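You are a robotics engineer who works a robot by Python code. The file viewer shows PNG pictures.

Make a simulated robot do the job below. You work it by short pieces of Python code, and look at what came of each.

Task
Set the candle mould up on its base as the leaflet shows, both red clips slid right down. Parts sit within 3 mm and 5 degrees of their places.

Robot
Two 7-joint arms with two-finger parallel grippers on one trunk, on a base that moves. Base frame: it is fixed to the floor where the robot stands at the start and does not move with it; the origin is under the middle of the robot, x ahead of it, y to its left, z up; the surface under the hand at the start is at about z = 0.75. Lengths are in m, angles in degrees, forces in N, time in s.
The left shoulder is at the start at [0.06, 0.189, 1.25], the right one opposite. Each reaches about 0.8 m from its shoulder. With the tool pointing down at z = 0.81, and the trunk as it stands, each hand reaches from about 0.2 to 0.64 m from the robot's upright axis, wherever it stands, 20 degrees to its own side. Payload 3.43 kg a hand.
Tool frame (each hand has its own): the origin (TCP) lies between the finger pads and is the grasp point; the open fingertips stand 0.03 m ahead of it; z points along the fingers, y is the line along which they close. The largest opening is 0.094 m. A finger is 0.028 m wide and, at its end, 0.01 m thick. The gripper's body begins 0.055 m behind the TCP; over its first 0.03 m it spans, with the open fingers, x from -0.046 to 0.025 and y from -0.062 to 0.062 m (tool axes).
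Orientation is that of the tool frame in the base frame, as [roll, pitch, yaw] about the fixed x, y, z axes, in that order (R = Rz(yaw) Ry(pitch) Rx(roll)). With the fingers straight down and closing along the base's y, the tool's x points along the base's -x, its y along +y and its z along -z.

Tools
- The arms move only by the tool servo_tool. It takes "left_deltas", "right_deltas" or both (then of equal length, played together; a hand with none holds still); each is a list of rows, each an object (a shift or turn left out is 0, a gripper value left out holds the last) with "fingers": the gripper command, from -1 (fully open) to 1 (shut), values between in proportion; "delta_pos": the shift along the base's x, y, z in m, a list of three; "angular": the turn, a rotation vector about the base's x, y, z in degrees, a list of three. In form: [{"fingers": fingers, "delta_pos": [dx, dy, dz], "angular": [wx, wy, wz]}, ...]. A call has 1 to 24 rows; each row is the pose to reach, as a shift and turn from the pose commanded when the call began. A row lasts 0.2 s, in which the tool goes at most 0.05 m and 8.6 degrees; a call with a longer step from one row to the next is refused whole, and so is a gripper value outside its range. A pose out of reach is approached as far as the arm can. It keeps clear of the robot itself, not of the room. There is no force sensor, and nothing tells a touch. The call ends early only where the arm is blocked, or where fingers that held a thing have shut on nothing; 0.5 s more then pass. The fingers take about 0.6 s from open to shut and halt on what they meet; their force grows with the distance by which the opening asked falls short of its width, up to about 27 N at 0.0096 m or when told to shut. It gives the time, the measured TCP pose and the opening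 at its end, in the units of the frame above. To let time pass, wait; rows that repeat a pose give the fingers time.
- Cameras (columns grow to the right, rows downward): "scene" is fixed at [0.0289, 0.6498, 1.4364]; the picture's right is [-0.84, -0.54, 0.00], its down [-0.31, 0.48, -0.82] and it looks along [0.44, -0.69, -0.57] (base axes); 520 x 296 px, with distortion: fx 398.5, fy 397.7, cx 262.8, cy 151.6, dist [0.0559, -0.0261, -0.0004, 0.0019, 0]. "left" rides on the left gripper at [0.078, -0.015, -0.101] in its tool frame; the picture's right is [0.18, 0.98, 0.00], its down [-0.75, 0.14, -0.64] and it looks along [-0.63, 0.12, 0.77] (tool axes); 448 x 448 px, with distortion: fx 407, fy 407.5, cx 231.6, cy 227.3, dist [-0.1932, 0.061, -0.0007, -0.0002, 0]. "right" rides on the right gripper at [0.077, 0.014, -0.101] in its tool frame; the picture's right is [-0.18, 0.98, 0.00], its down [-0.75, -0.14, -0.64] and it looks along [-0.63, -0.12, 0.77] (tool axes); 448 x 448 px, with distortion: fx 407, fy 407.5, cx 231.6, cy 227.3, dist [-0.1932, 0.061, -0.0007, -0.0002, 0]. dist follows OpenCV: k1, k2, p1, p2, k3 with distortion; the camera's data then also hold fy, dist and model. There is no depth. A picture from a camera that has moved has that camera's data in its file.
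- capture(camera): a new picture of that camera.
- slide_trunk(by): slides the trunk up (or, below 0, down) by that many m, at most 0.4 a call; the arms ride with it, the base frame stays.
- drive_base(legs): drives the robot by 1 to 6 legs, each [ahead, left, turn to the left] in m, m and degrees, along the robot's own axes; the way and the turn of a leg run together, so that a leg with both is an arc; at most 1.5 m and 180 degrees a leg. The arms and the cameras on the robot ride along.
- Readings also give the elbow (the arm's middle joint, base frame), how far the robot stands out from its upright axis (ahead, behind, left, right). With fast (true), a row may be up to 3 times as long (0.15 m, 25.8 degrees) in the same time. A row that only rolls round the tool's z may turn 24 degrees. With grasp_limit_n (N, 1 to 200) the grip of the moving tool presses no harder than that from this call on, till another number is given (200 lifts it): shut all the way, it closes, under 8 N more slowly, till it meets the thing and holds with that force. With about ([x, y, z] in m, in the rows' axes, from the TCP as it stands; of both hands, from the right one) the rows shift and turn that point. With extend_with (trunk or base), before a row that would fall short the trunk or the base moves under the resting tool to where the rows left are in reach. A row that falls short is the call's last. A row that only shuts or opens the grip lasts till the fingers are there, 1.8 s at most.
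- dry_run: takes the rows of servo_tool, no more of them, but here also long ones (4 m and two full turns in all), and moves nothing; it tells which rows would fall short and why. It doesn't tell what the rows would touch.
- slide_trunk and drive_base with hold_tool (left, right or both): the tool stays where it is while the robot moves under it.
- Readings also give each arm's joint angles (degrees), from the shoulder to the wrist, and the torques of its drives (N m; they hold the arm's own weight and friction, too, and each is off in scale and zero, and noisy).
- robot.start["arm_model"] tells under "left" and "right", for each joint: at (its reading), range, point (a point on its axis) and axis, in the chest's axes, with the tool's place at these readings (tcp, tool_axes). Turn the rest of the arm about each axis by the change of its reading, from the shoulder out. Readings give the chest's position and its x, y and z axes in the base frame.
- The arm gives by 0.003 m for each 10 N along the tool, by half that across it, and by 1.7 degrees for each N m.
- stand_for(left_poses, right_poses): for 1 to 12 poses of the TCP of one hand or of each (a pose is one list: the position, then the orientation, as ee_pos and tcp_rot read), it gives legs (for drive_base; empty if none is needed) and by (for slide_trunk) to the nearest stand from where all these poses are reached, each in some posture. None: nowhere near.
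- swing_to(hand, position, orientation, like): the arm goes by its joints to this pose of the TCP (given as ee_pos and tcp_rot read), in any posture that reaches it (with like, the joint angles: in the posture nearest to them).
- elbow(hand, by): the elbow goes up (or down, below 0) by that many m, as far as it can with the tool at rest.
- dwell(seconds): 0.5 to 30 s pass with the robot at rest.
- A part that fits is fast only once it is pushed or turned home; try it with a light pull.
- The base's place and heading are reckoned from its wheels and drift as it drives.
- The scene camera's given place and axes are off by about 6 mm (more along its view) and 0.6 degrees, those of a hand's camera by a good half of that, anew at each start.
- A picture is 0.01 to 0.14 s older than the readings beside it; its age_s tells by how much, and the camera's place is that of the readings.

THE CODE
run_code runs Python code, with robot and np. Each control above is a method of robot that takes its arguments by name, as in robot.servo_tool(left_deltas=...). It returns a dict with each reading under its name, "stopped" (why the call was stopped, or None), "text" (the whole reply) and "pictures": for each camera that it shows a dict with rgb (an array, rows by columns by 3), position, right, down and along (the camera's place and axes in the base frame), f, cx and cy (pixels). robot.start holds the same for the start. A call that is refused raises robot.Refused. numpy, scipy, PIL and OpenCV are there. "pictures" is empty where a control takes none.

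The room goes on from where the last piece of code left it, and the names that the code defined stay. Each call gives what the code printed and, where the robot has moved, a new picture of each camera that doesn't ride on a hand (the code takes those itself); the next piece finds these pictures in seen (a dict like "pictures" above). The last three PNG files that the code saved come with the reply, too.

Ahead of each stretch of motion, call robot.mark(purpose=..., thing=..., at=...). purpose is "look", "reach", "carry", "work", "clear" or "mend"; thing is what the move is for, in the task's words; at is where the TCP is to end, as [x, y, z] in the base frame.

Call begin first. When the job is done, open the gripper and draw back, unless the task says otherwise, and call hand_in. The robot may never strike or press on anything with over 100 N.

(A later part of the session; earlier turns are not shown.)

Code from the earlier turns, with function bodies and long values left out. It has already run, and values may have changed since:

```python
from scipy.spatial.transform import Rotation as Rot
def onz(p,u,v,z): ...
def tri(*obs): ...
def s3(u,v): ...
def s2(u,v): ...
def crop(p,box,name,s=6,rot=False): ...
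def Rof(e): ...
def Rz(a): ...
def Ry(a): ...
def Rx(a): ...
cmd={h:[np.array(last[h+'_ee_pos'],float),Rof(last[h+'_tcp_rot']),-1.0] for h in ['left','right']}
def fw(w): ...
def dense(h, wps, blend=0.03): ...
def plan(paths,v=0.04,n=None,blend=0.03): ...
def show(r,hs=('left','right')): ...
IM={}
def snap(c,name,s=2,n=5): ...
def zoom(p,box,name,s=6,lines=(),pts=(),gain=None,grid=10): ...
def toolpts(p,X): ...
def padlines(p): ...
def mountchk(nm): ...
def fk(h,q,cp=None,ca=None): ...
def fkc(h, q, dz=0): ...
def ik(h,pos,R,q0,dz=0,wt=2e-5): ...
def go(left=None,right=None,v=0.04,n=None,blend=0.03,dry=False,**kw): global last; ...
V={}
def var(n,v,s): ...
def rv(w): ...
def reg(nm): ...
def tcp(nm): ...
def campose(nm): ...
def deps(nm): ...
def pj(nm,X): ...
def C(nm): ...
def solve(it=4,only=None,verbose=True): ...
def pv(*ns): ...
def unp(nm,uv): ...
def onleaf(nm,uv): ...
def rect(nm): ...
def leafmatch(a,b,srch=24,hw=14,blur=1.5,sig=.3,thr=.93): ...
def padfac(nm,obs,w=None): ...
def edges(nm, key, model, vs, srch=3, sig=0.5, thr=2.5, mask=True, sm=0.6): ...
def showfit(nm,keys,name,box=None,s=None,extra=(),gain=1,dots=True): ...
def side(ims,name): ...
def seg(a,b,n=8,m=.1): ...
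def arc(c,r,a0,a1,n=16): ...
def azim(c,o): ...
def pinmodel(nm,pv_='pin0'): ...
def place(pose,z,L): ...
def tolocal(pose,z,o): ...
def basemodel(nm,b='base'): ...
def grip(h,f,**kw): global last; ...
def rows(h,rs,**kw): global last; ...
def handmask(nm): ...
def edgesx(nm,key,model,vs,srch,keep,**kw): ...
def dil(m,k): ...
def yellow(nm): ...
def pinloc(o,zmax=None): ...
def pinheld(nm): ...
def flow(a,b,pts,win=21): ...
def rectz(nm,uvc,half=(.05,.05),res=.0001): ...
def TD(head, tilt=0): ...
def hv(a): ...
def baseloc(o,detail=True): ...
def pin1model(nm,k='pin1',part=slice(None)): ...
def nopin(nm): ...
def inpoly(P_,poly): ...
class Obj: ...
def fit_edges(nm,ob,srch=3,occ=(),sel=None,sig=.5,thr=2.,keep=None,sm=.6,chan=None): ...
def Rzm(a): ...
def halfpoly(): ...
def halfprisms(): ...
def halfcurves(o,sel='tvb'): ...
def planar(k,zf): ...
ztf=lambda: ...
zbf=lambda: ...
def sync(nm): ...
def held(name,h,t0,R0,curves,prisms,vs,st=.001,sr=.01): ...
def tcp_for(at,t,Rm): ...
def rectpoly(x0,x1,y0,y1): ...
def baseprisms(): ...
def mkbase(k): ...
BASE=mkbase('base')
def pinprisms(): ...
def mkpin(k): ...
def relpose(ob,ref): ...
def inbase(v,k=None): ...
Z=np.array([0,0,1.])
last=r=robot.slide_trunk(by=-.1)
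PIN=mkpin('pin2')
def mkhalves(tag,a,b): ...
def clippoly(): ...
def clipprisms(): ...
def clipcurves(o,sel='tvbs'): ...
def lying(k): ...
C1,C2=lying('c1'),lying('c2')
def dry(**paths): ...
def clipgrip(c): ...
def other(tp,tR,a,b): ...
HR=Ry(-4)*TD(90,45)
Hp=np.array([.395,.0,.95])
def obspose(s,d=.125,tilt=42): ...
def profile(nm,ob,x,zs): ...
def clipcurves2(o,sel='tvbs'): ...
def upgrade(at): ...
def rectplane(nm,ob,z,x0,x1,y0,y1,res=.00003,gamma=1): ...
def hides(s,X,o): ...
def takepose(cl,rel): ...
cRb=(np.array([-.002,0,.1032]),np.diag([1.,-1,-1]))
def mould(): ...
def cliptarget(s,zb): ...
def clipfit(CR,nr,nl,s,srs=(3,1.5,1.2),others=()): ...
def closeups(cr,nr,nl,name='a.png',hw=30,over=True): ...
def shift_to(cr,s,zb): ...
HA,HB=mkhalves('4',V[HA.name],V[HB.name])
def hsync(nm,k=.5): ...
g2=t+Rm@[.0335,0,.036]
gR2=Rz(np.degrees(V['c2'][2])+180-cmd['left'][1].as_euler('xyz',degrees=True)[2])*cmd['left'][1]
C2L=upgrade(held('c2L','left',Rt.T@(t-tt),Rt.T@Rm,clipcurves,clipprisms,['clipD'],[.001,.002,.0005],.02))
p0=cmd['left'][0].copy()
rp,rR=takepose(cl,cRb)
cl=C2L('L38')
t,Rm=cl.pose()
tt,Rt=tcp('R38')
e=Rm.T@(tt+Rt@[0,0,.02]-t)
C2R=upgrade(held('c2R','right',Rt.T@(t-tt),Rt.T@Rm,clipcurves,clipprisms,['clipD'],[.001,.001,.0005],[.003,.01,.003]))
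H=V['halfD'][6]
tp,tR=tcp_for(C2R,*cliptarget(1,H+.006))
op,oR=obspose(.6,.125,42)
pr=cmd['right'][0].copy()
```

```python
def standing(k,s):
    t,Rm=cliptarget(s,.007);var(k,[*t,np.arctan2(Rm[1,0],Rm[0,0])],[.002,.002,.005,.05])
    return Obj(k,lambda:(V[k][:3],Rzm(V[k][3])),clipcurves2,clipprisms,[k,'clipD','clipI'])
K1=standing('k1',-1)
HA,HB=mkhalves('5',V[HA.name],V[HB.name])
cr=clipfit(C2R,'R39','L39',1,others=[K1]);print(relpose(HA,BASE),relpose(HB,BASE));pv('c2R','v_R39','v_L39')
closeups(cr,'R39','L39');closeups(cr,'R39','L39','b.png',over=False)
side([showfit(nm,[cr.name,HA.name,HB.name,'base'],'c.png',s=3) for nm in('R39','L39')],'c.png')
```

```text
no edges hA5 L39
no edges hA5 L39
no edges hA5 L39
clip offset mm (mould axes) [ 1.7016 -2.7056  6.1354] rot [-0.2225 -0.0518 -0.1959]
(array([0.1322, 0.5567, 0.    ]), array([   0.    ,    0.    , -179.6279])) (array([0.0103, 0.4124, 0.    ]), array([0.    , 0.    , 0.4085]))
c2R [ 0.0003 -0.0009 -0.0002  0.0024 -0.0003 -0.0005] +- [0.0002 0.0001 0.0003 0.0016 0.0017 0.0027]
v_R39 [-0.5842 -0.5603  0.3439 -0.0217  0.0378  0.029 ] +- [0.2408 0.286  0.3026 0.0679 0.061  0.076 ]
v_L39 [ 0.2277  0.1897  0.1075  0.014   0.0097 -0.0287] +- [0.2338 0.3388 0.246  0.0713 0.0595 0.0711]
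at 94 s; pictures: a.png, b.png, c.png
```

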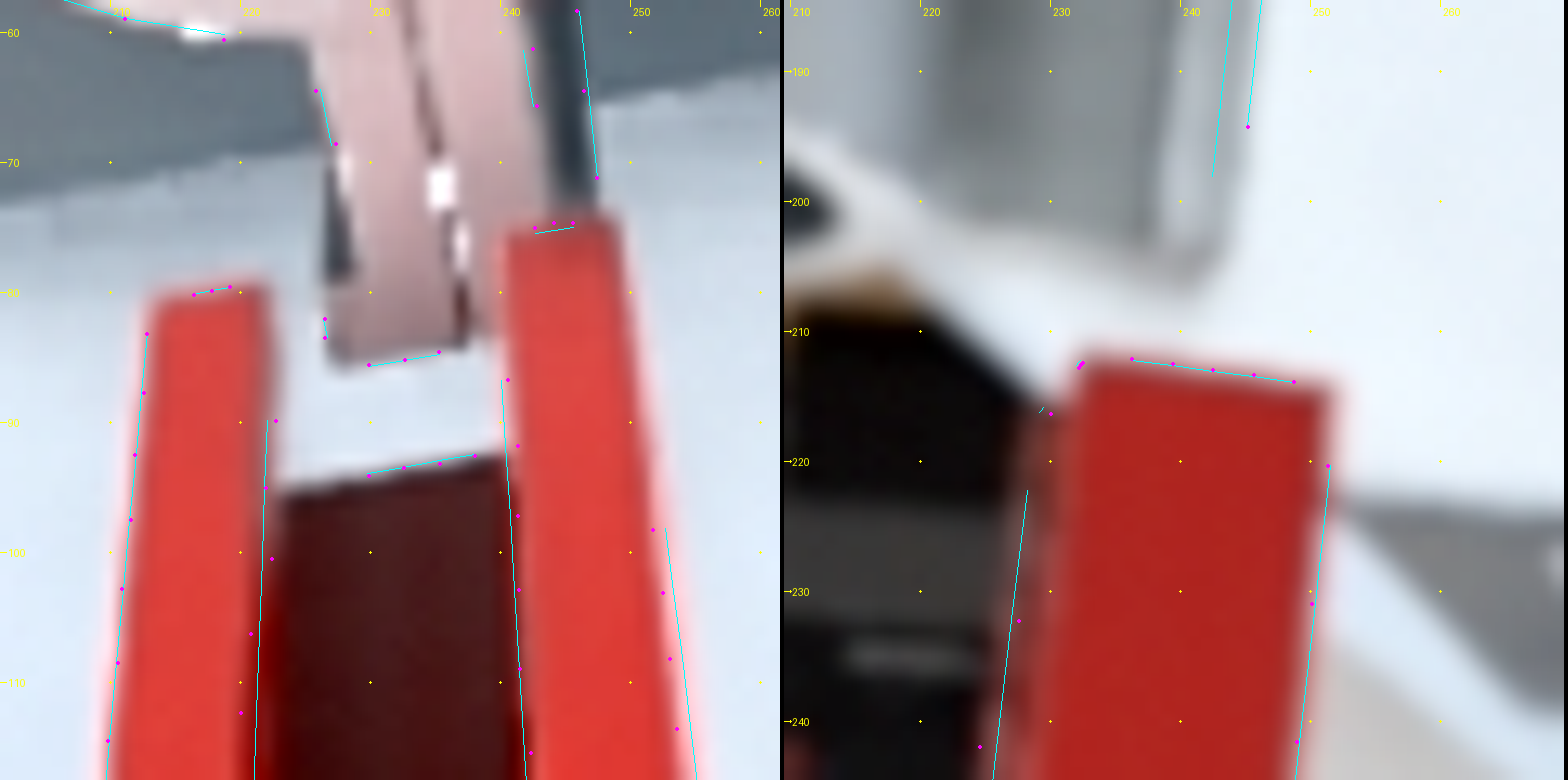

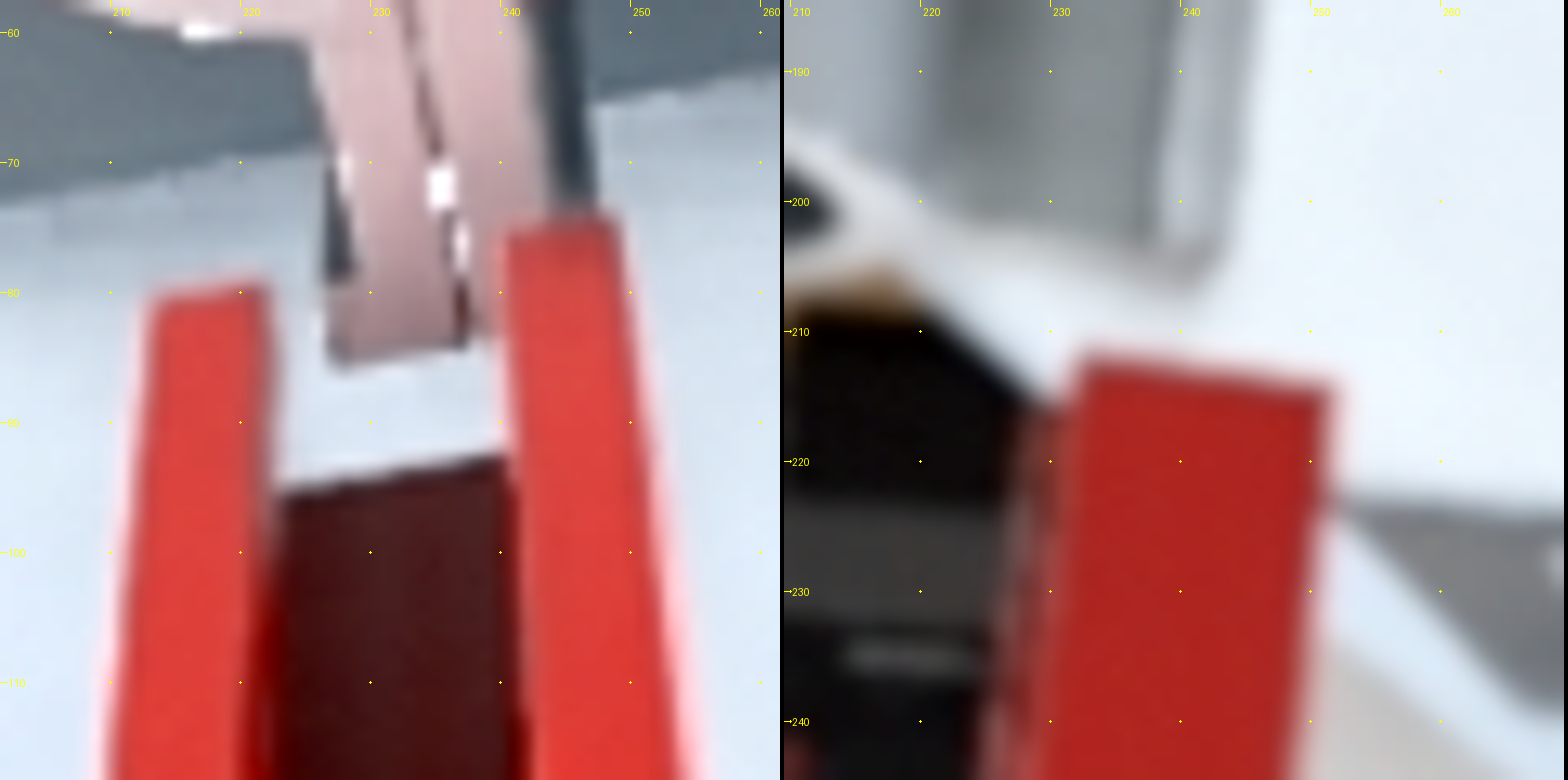

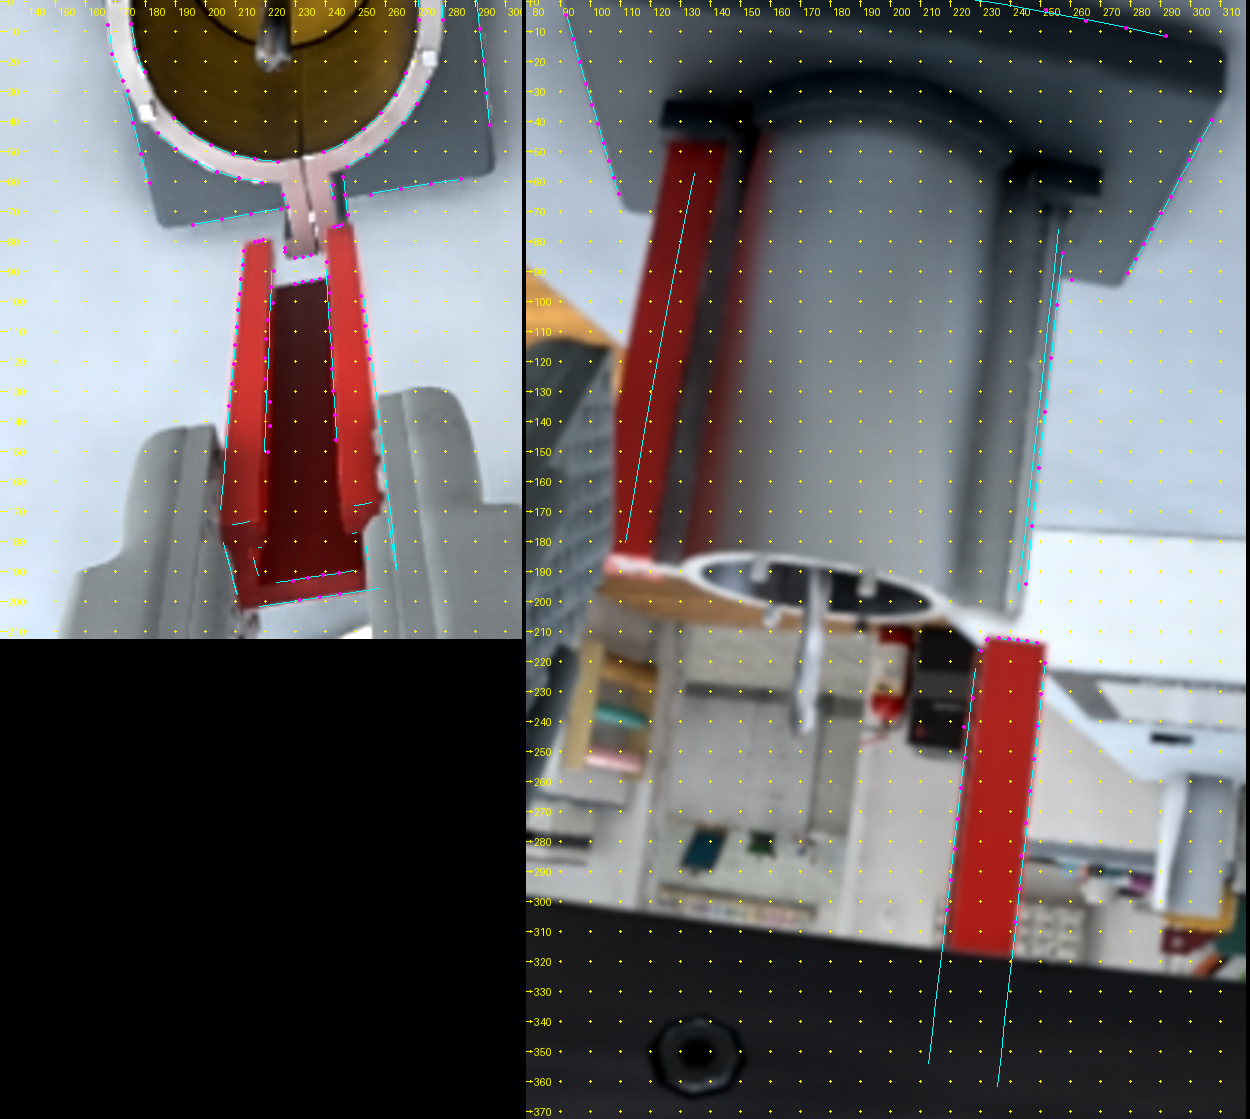

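```python
hsync('R39',.4);H=V['halfD'][6];Rm0=mould()[1]
d=tcp('R39')[0]+shift_to(cr,1,H+.0018)-cmd['right'][0];print(d)
rows('right',[(d*.6,1),(d*.95,1),(d,1),(d,1)])
snap('right','R40',0);reg('R40');snap('left','L40',0);reg('L40')
cr=clipfit(C2R,'R40','L40',1,others=[K1])
closeups(cr,'R40','L40');closeups(cr,'R40','L40','b.png',over=False)
```

```text
sync right [ 0.0012 -0.0021 -0.0001] [-0.0926 -0.0097 -0.0056]
[-0.0002  0.0018 -0.0044]
right [0.4322, -0.2563, 0.9712] [179.8, -0.1, 164.0] w 0.0189 q [10.0, 32.4, 11.1, 105.8, 0.2, 31.2, 5.9] tq [0.19, -11.17, -9.91, -2.97, 0.05, 0.13, -0.05]
t 94.7 stopped None chest [-0.0091, -0.0003, 1.1618]
no edges hA5 L40
no edges hA5 L40
no edges hA5 L40
clip offset mm (mould axes) [ 0.6248 -0.0786  2.4789] rot [-0.0928  0.0978 -0.2601]
at 95 s; pictures: scene, a.png, b.png
```

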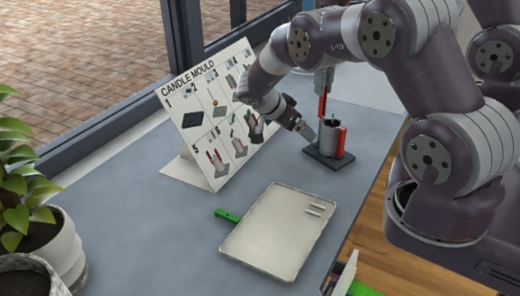

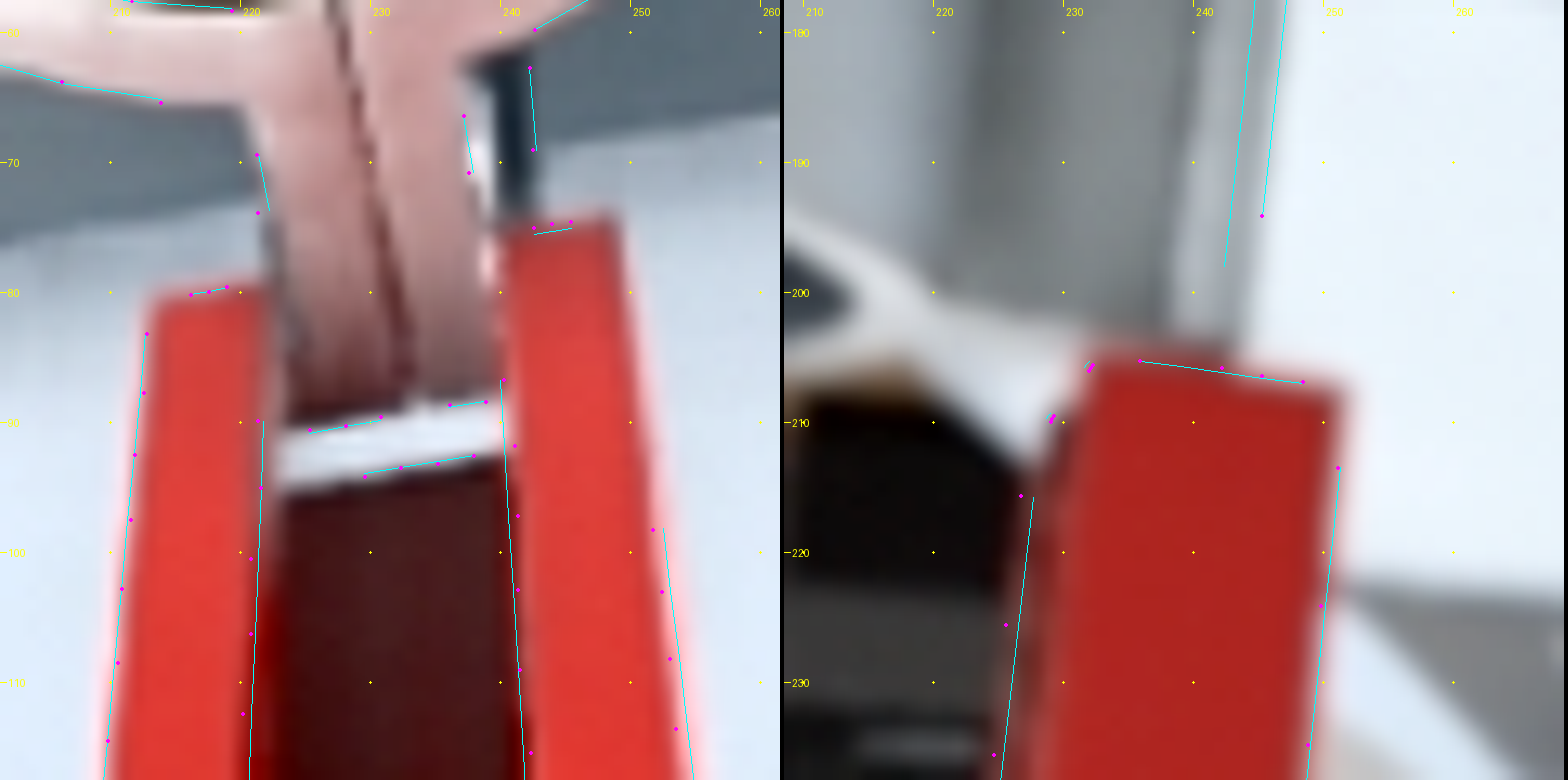

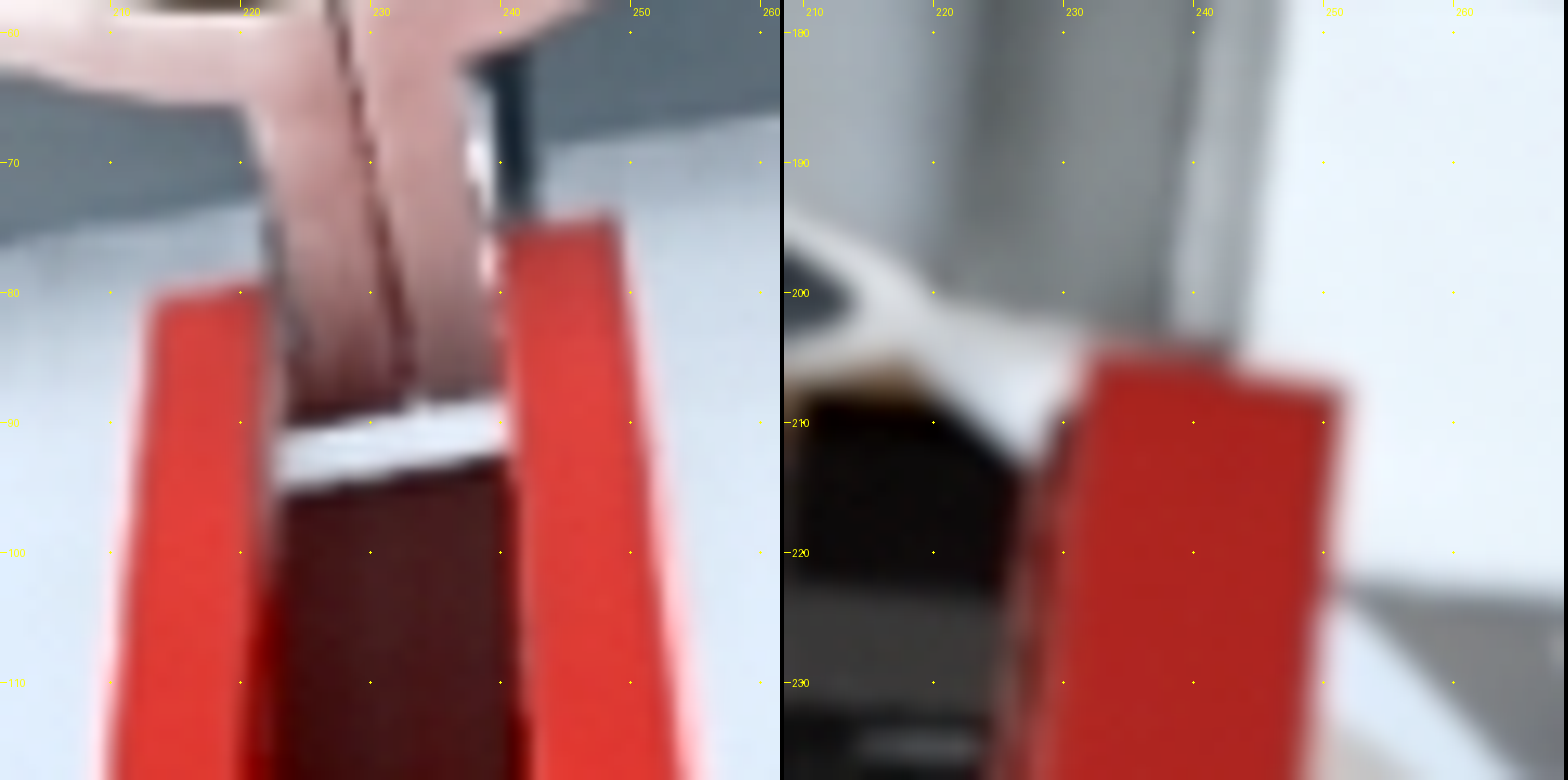

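```python
sync('R40')
d=Rm0@[-.0006,.0001,0]
rows('right',[(d-.0003*Z,1),(d-.001*Z,1),(d-.002*Z,1),(d-.0033*Z,1),(d-.005*Z,1)])
snap('right','R41',0);reg('R41');snap('left','L41',0);reg('L41')
cr=clipfit(C2R,'R41','L41',1,srs=(3,1.2),others=[K1]);print(tcp('R41')[0]-cmd['right'][0])
closeups(cr,'R41','L41')
```

```text
sync right [ 0.0007 -0.0006  0.0007] [ 0.1422  0.1046 -0.1547]
right [0.4312, -0.2567, 0.9652] [179.8, 0.0, 163.9] w 0.0189 q [10.0, 33.0, 11.5, 105.6, 0.2, 30.4, 6.0] tq [0.34, -11.72, -9.96, -2.63, -0.01, 0.03, -0.06]
t 96.0 stopped None chest [-0.009, -0.0004, 1.1618]
no edges hA5 L41
no edges hA5 L41
clip offset mm (mould axes) [ 0.3477  0.2823 -2.941 ] rot [-0.0108  0.1133 -0.2706]
[ 0.0003  0.     -0.0004]
at 96 s; pictures: scene, a.png
```

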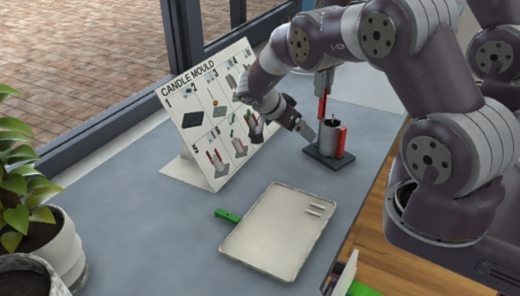

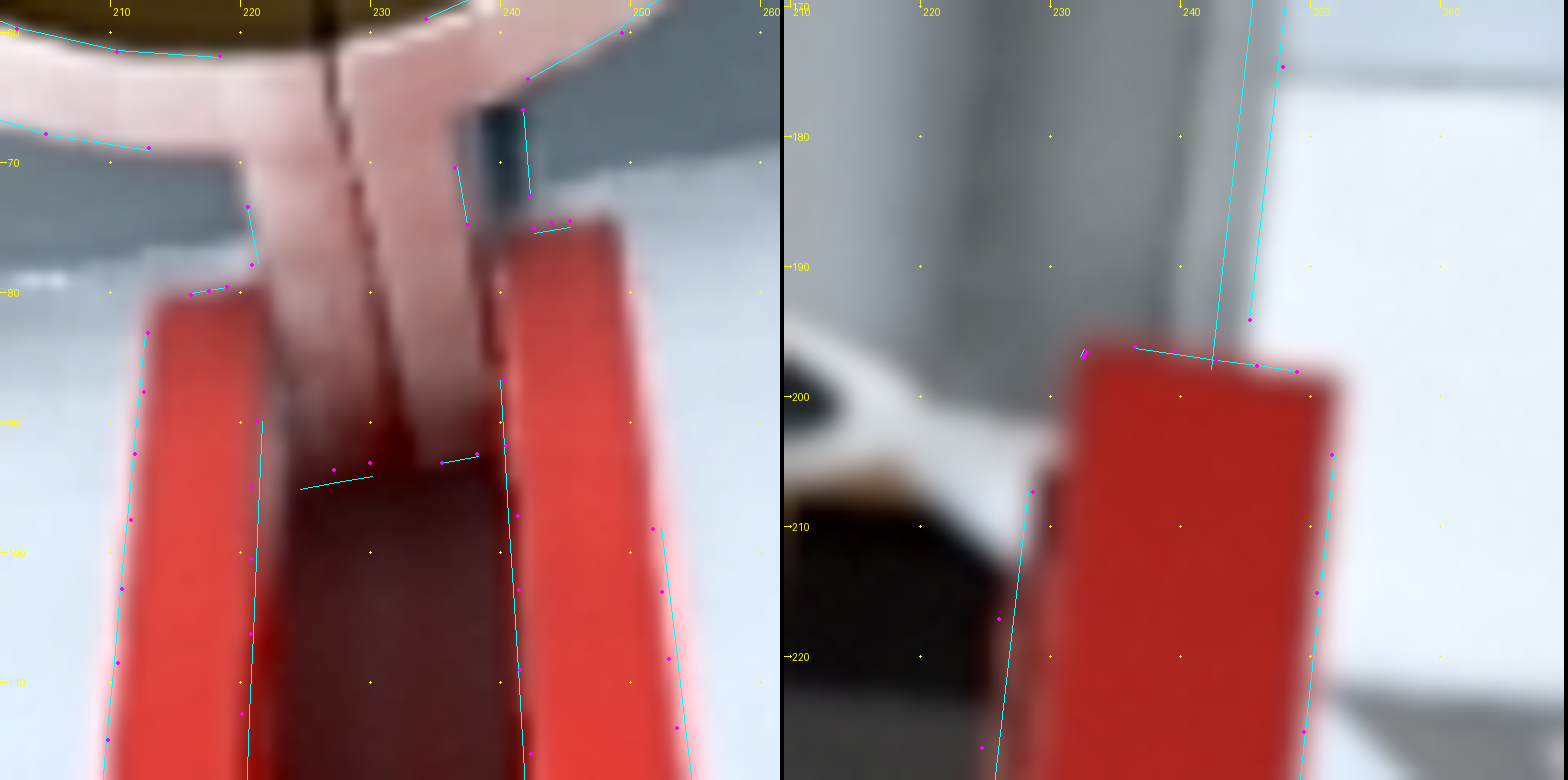

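```python
sync('R41')
robot.mark(purpose='work',thing='second red clip',at=tcp_for(C2R,*cliptarget(1,.007))[0].tolist())
D_=-shift_to(cr,1,.007)[2];print(D_)
d=Rm0@[-.0003,-.0002,0]
rows('right',[(d-z*Z,1) for z in(.002,.006,.012,.02,.029,.038,.047,.056,.065,.073,.080,.085,D_-.0007,D_+.0015,D_+.0028)])
snap('right','R42');reg('R42');snap('left','L42');reg('L42')
cr=C2R('R42');occ=[BASE,PIN,HB,HA,cr,K1]
for sr in(3,1.5):
    fit_edges('L42',cr,sr,occ,sel='vb',thr=3);fit_edges('R42',BASE,sr,occ);fit_edges('L42',BASE,sr,occ,sel=False);fit_edges('L42',K1,sr,occ,sel='vb',thr=3);solve(2,verbose=False)
print(relpose(cr,BASE),relpose(K1,BASE),tcp('R42')[0]-cmd['right'][0])
zoom(IM['L42'],(110,15,290,90),'b.png',8,gain=1.3)
```

```text
sync right [ 0.0003  0.     -0.0004] [ 0.0617 -0.0399 -0.0306]
0.08907690764238618
right [0.4314, -0.2564, 0.8772] [179.8, -0.2, 164.0] w 0.0189 q [10.1, 44.4, 16.5, 100.1, 0.1, 19.5, 5.9] tq [0.07, -9.34, -6.9, -0.84, -0.08, -0.11, 0.06]
t 99.4 stopped None chest [-0.0088, -0.0008, 1.1621]
(array([46.0918,  0.1403,  7.2216]), array([  0.1149,  -0.1636, 179.9267])) (array([-45.6228,  -0.7788,   7.0311]), array([ 0.   ,  0.   , -0.384])) [ 0.0003 -0.0003  0.0031]
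at 99 s; pictures: scene, R42.png, L42.png, b.png
```

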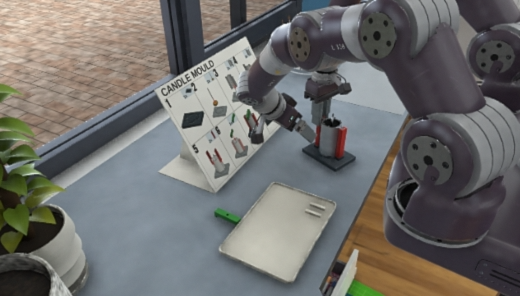

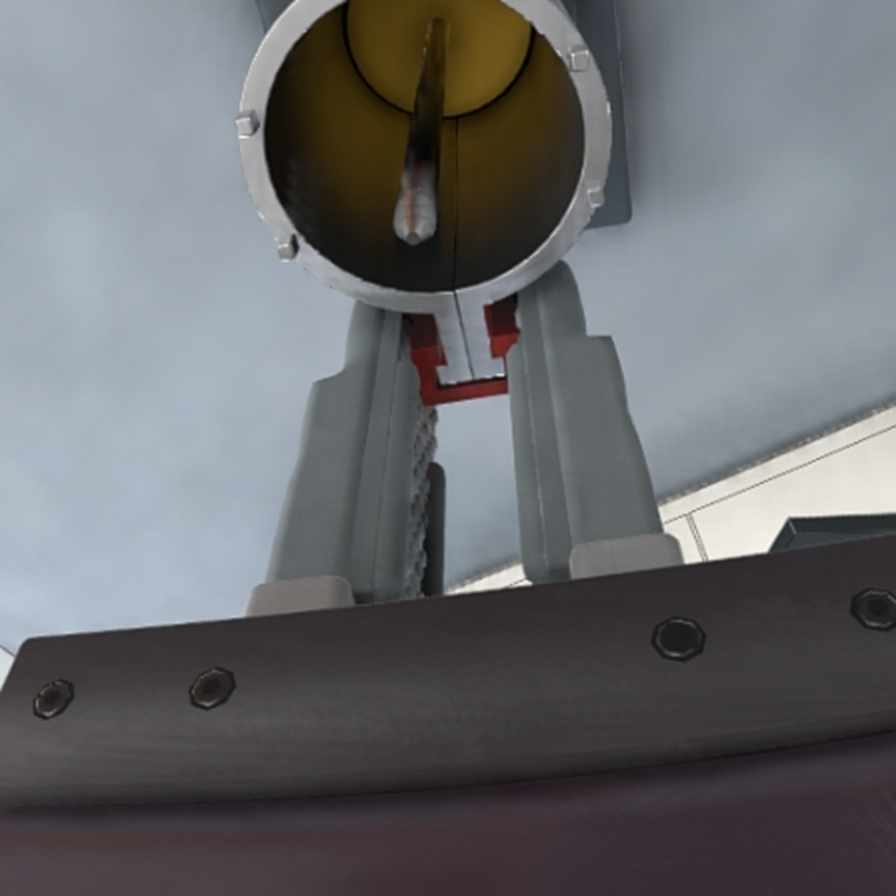

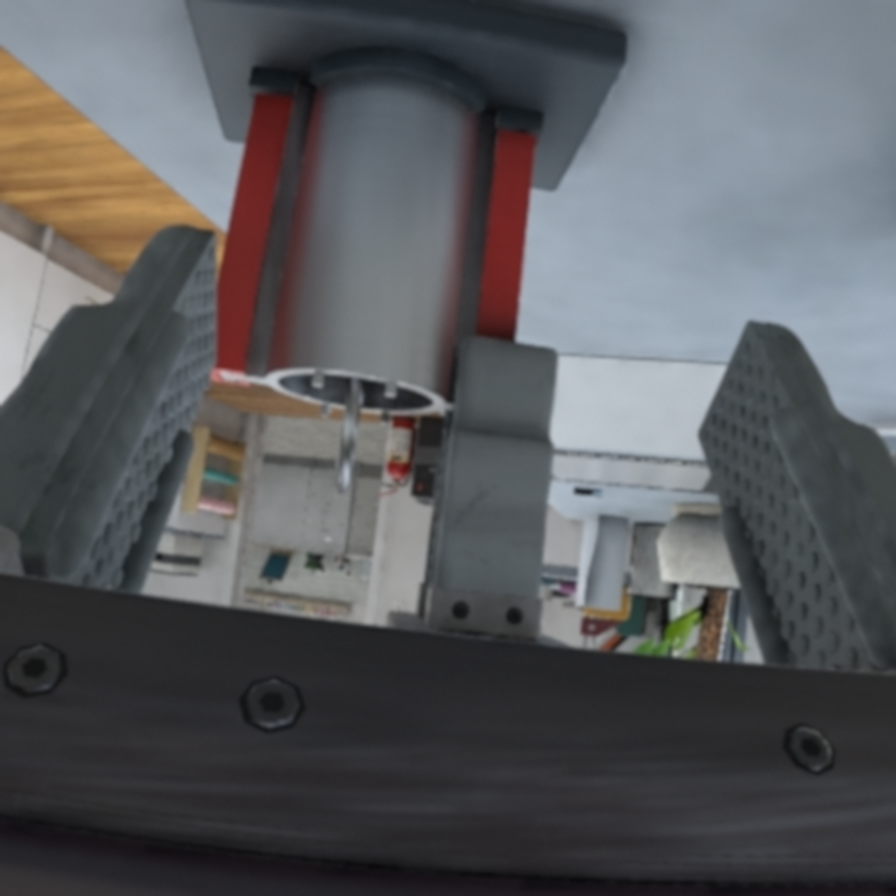

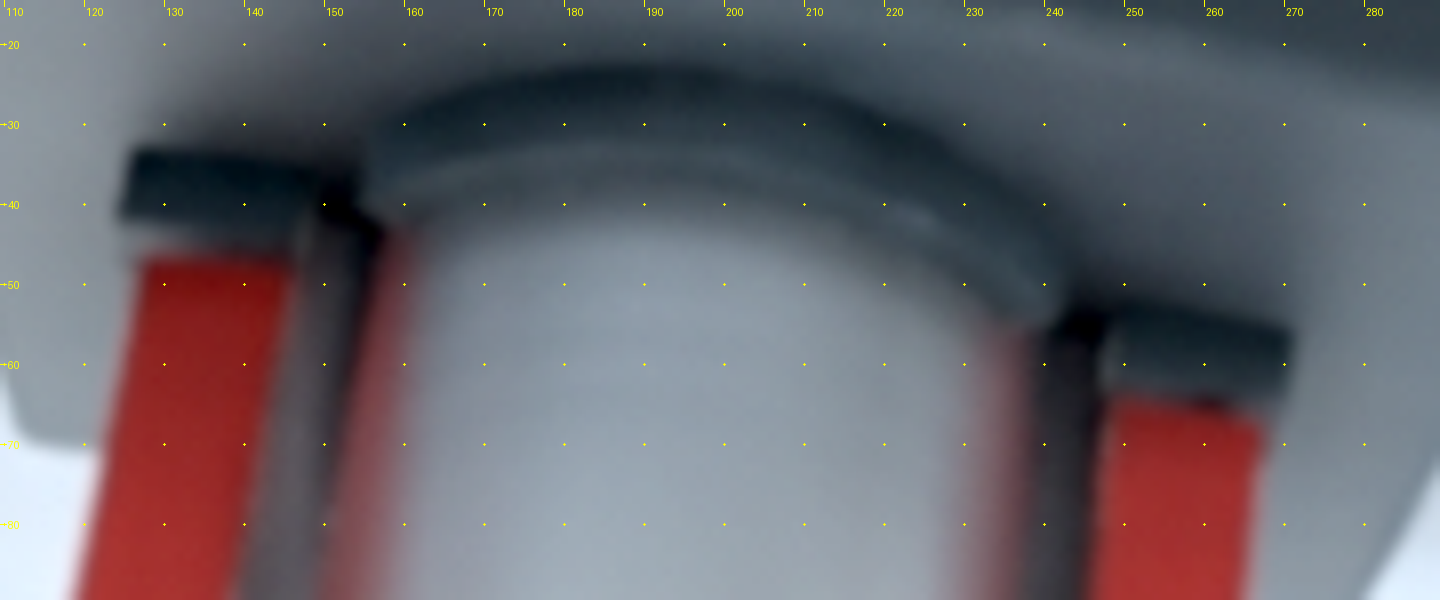

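```python
op_r=inbase([0,0,0])+.15*hv(238);op_r[2]=.915
robot.mark(purpose='clear',thing='second red clip',at=op_r.tolist())
rows('right',[(.0025*Z,1),(.003*Z,fw(.034)),(.003*Z,fw(.034))])
snap('right','R43',0);reg('R43');snap('left','L43',0);reg('L43');sync('R43');sync('L43')
print(flow('L39','L43',[[126,35],[312,18],[278,93],[157,190],[192,194],[172,241]],13))
X,e=tri((C('L3'),*s2(395,436)),(C('R14'),*s2(873,24)),(C('R37'),*s2(606,20)),(C('L14'),*s2(720,373)),(C('R23'),*s2(333,17)));print(X,e)
a=onz(C('L3'),*s2(389,484),X[2]);print(a,azim(X,a),np.linalg.norm(a-X))
var('barD',[.0345,.008,X[2]-V['zt'][0],.006,.005,.003],[.002,.001,.002,.002,.002,.001]);var('bar0',[X[0],X[1],np.radians(azim(X,a))],[.005,.005,.1])
def barprisms():
    L,w,Ht,hu,lg,rh=V['barD'];return [(rectpoly(-L,L,-w,w),hu,Ht),(rectpoly(-L,-L+lg,-w,w),0,Ht),(rectpoly(L-lg,L,-w,w),0,Ht)]
def barcurves(o,sel='h'):
    L,w,Ht,hu,lg,rh=V['barD'];out=[]
    for s in(-1,1):
        sd=s*o[1]>.008;en=s*o[0]>.035
        if not sd or s*o[1]>.06: out.append(seg([-L,s*w,Ht],[L,s*w,Ht],12,.06))
        if sd:
            out.append(seg([-L+lg,s*w,hu],[L-lg,s*w,hu],10,.06))
            if s*o[1]>.06: out+=[seg([t*L,s*w,0],[t*(L-lg),s*w,0],2,.35) for t in(-1,1)]
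        out.append(seg([s*L,-w,Ht],[s*L,w,Ht],5,.15))
        if en: out.append(seg([s*L,-w,0],[s*L,w,0],5,.15))
        for t in(-1,1):
            if en!=(t*o[1]>.008): out.append(seg([s*L,t*w,0],[s*L,t*w,Ht],4,.15))
    if 'h' in sel: out.append(arc([0,0,Ht],rh,0,330,12))
    return out
BAR0=Obj('bar0',planar('bar0',ztf),barcurves,barprisms,['bar0','zt','barD'])
for sr in(3,1.5):
    for nm in('L3','R14','R37','R23'): fit_edges(nm,BAR0,sr,thr=4,sig=.6)
    solve(2,verbose=False)
pv('bar0','barD','zt');print(np.degrees(V['bar0'][2]))
side([showfit(nm,['bar0'],'a.png',s=5) for nm in('L3','R14','R37','R23')],'a.png')
```

```text
right [0.431, -0.2559, 0.8772] [179.9, -0.1, 163.9] w 0.0339 q [10.0, 44.3, 16.6, 100.3, 0.1, 19.2, 6.1] tq [0.1, -12.05, -9.75, -1.78, 0.01, 0.06, -0.06]
t 100.3 stopped None chest [-0.0088, -0.0013, 1.163]
sync right [-0.      0.0006 -0.0005] [-0.1086 -0.0425 -0.0071]
sync left [ 0.    -0.     0.001] [-0.28   -0.2768 -0.1154]
[[ 0.3634 -0.3703]
 [ 0.1746 -0.3015]
 [ 0.0364 -0.4292]
 [ 1.366   0.0934]
 [ 1.2221 -0.556 ]
 [ 0.1638 -0.9512]]
[0.4775 0.1257 0.7682] [0.0007171158476295535, 0.0005107681257683016, 0.0006694648198327173, 0.0007119223005365264, 0.000605230785610569]
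[0.5119 0.1263 0.7682] 0.9563519740233122 0.03444466298496471
bar0 [0.4771 0.1257 0.0196] +- [0.0002 0.0002 0.0039]
barD [0.0335 0.008  0.0174 0.0059 0.005  0.0029] +- [0.0001 0.0001 0.0003 0.0005 0.002  0.0001]
zt [0.7511] +- [0.0002]
1.1237094733292625
at 100 s; pictures: scene, a.png
```

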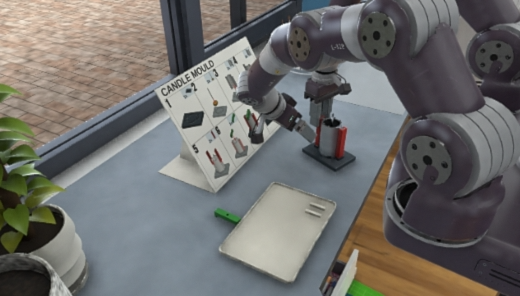

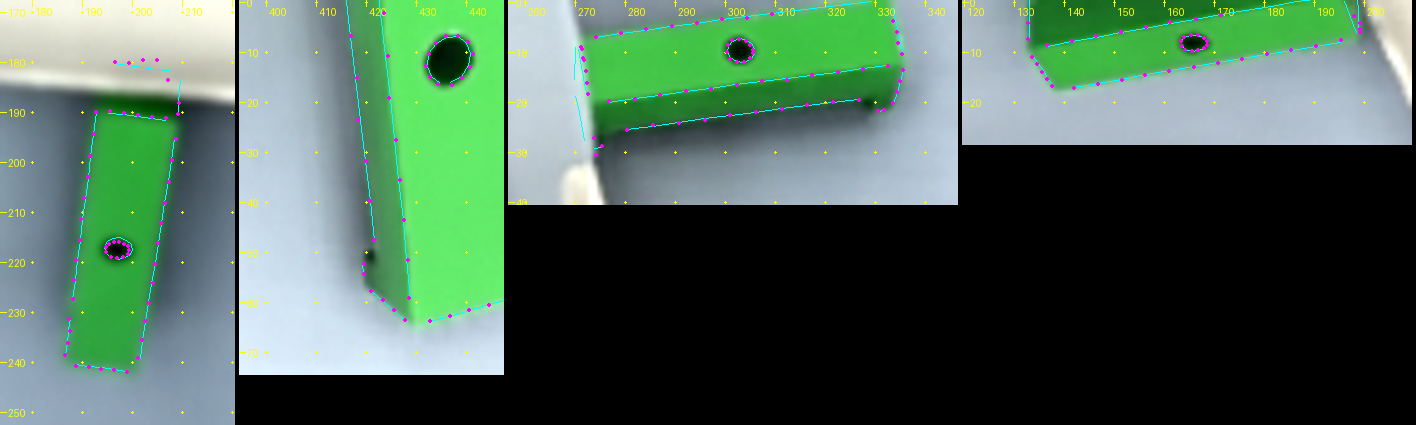

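```python
def bargrip():
    t,Rm=BAR0.pose();R_=TD(180+np.degrees(V['bar0'][2]),10);return t+[0,0,V['barD'][3]+.004]-.03*R_.apply(Z),R_
gb,gRb=bargrip();print(gb,ik('right',op_r,TD(238,35),[40,20,45,100,60,35,-160]))
robot.mark(purpose='reach',thing='green bar',at=gb.tolist())
pr=cmd['right'][0].copy();pl=cmd['left'][0].copy()
go(left=[([.45,-.02,.92],TD(105,14)),(gb+[-.005,-.01,.09],TD(172,10),fw(.05)),(gb+.045*Z,gRb,fw(.034))],
   right=[(pr+.07*Z,),([.385,-.325,.965],TD(200,10)),(op_r,TD(238,35),-1)],v=.045,blend=.025)
snap('left','L44');reg('L44');snap('right','R44');reg('R44')
for sr in(3,1.5): fit_edges('L44',BAR0,sr,thr=4,sig=.6);solve(2,verbose=False)
pv('bar0','barD','v_L44');showfit('L44',['bar0'],'a.png')
```

```text
[0.4719 0.1256 0.7905] (array([  55.048 ,   27.5593,   40.981 ,   94.9564,   49.144 ,   43.6328, -157.2387]), np.float64(4.792862999898704e-06))
left [0.4739, 0.1248, 0.8348] [-179.9, 9.8, -178.3] w 0.0334 q [-9.4, 36.0, 48.6, 72.5, -6.8, 13.8, 17.6] tq [-0.02, -14.67, -8.73, -3.36, -0.14, -0.2, 0.02]
right [0.3102, -0.3711, 0.9153] [180.0, 34.9, -122.0] w 0.0939 q [54.8, 26.4, 41.3, 95.1, 48.5, 43.8, -156.3] tq [0.24, -10.02, -9.24, -1.95, 0.04, 0.51, -0.04]
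t 104.4 stopped None chest [-0.0095, -0.0017, 1.1601]
bar0 [0.477  0.1258 0.019 ] +- [0.0002 0.0002 0.0025]
barD [0.0335 0.0079 0.0174 0.0058 0.005  0.0029] +- [0.0001 0.0001 0.0003 0.0004 0.002  0.0001]
v_L44 [ 0.1721 -0.6443 -0.1246 -0.0189 -0.0144  0.0003] +- [0.2834 0.228  0.3686 0.0783 0.0777 0.0764]
at 104 s; pictures: scene, L44.png, R44.png, a.png
```

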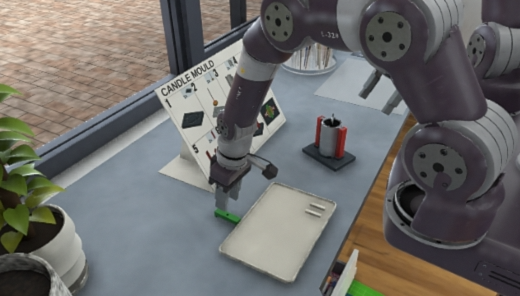

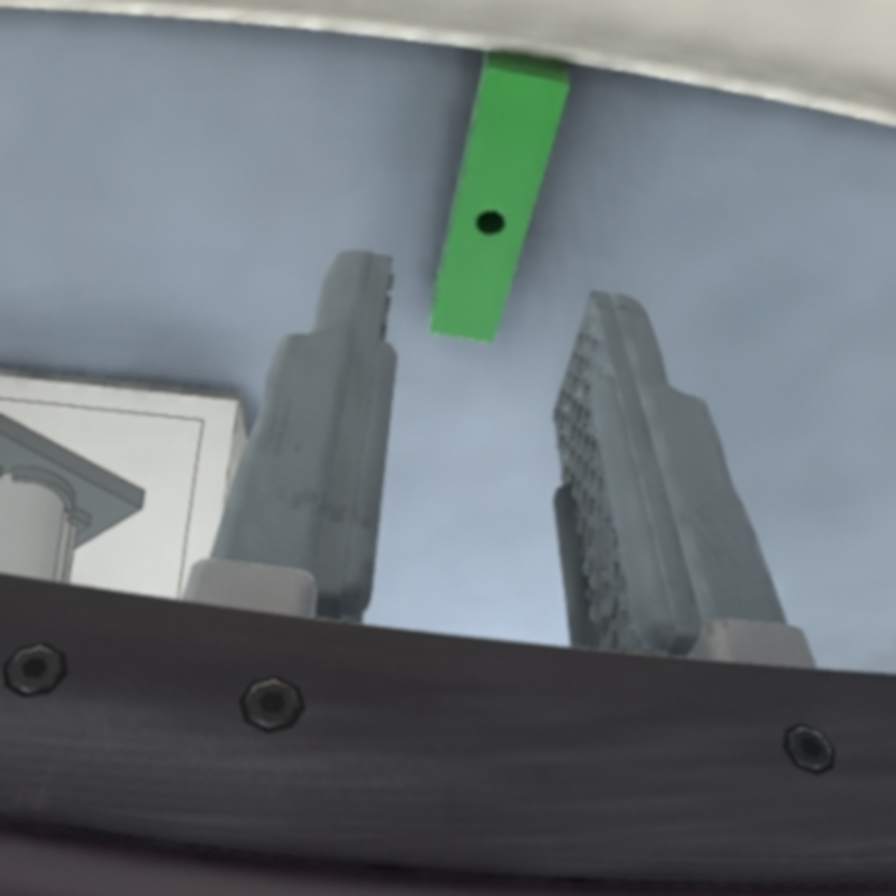

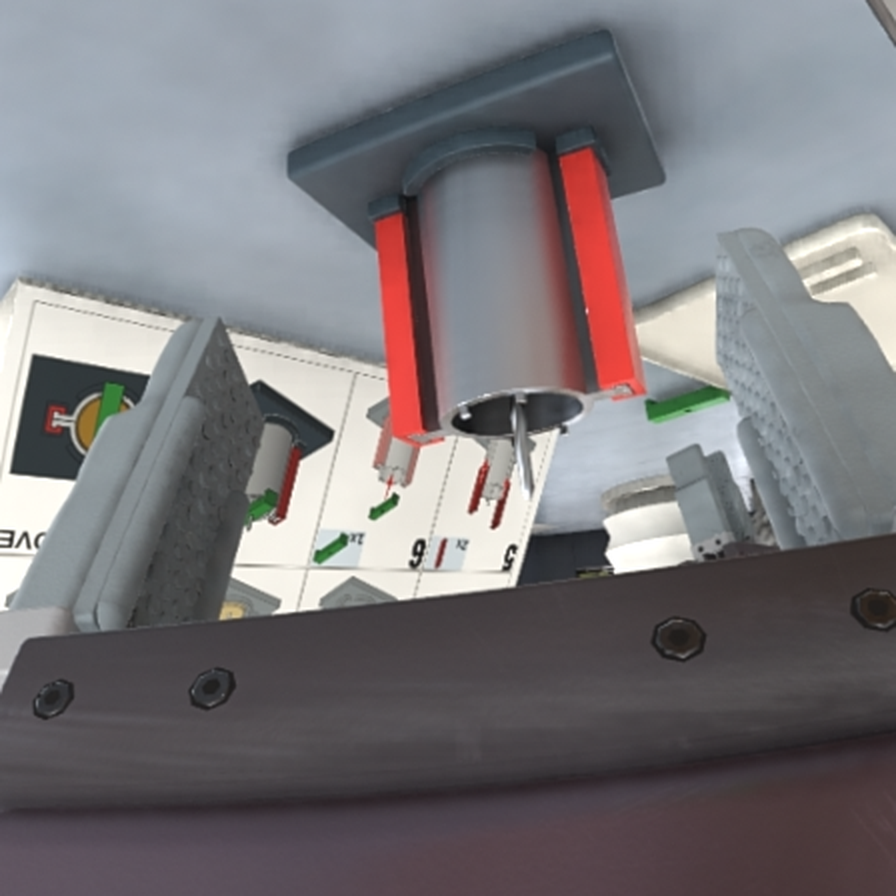

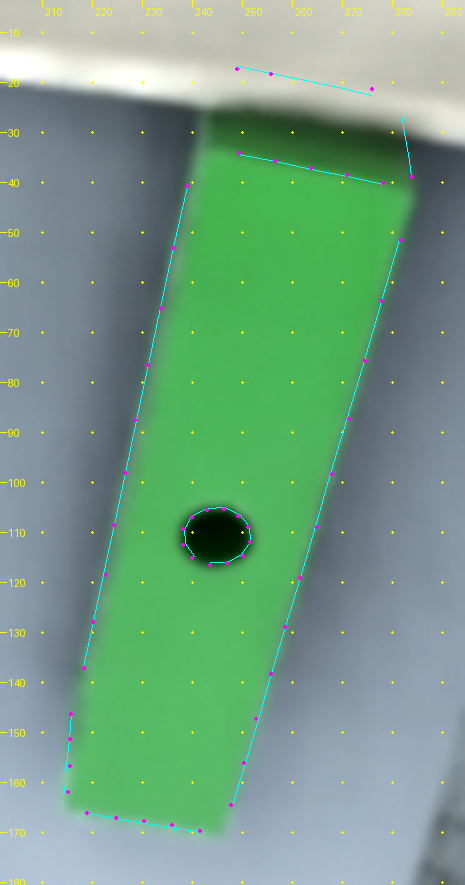

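```python
hsync('L44');gb,gRb=bargrip()
go(left=[(gb+.022*Z,gRb,fw(.028)),(gb,)],v=.02,blend=.005)
snap('left','L45',0);reg('L45')
for sr in(3,1.5): fit_edges('L45',BAR0,sr,thr=4,sig=.6);solve(2,verbose=False)
t,Rm=BAR0.pose();tt,Rt=tcp('L45');e=Rm.T@(tt+Rt@[0,0,.03]-t);print(e)
assert abs(e[1])<.0015 and .0086<e[2]<.0115 and abs(e[0])<.003
sync('L45');grip('left',1);assert .013<last['left_gripper_width']<.018
BARh=held('barh','left',Rt.T@(t-tt),Rt.T@Rm,barcurves,barprisms,['barD'],[.001,.0015,.0005],[.005,.01,.01])
# where the pin's tip and the mould stand now
K2=standing('k2',1);HA,HB=mkhalves('6',V[HA.name],V[HB.name]);var('base2',V['base'],[.001,.001,.02]);BASE=mkbase('base2')
occ=[BASE,HA,HB,K1,K2]
for sr in(3,1.5):
    for nm in('R43','L43','R44'):
        fit_edges(nm,BASE,min(sr,2),occ,sel=False)
        for o_ in(HA,HB): fit_edges(nm,o_,sr,occ,sel='tp')
        for o_ in(K1,K2):
            if nm=='R44': fit_edges(nm,o_,sr,occ,sel='vb',thr=4)
    solve(2,verbose=False)
print([relpose(o_,BASE) for o_ in(HA,HB,K1,K2)],V['base2']-V['base'])
side([zoom(IM['R43'],(185,95,235,145),'a.png',10,gain=1),zoom(IM['L43'],(150,205,200,255),'a.png',10,gain=1),zoom(IM['R44'],(240,210,290,260),'a.png',10,gain=1)],'a.png')
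```

```text
sync left [ 0.0015 -0.0018 -0.0016] [-0.0728  0.1174  0.5554]
left [0.4715, 0.127, 0.791] [179.9, 9.9, -179.3] w 0.0299 q [-9.1, 43.5, 49.2, 67.8, -8.8, 10.2, 18.4] tq [0.46, -14.65, -8.5, -3.39, -0.03, -0.16, -0.03]
t 106.5 stopped None chest [-0.0095, -0.0018, 1.1601]
[-0.0004 -0.0001  0.0105]
sync left [-0.0002  0.0002  0.0007] [ 0.0891  0.0232 -0.3693]
left [0.4704, 0.1265, 0.7924] [179.8, 10.0, -179.3] w 0.015 q [-9.2, 43.2, 49.4, 67.8, -9.3, 10.2, 18.9] tq [0.34, -14.19, -8.5, -3.74, -0.1, -0.12, 0.0]
t 107.1 stopped None chest [-0.0095, -0.0018, 1.1601]
[(array([0.6912, 0.7096, 0.    ]), array([   0.    ,    0.    , -179.7538])), (array([0.5695, 0.3434, 0.    ]), array([0.    , 0.    , 0.1738])), (array([-45.2351,  -0.7257,   7.3291]), array([0.    , 0.    , 2.2656])), (array([46.5283,  0.5485,  7.2082]), array([   0.    ,    0.    , -179.2393]))] [ 0.0001  0.0003 -0.0004]
at 107 s; pictures: scene, a.png
```

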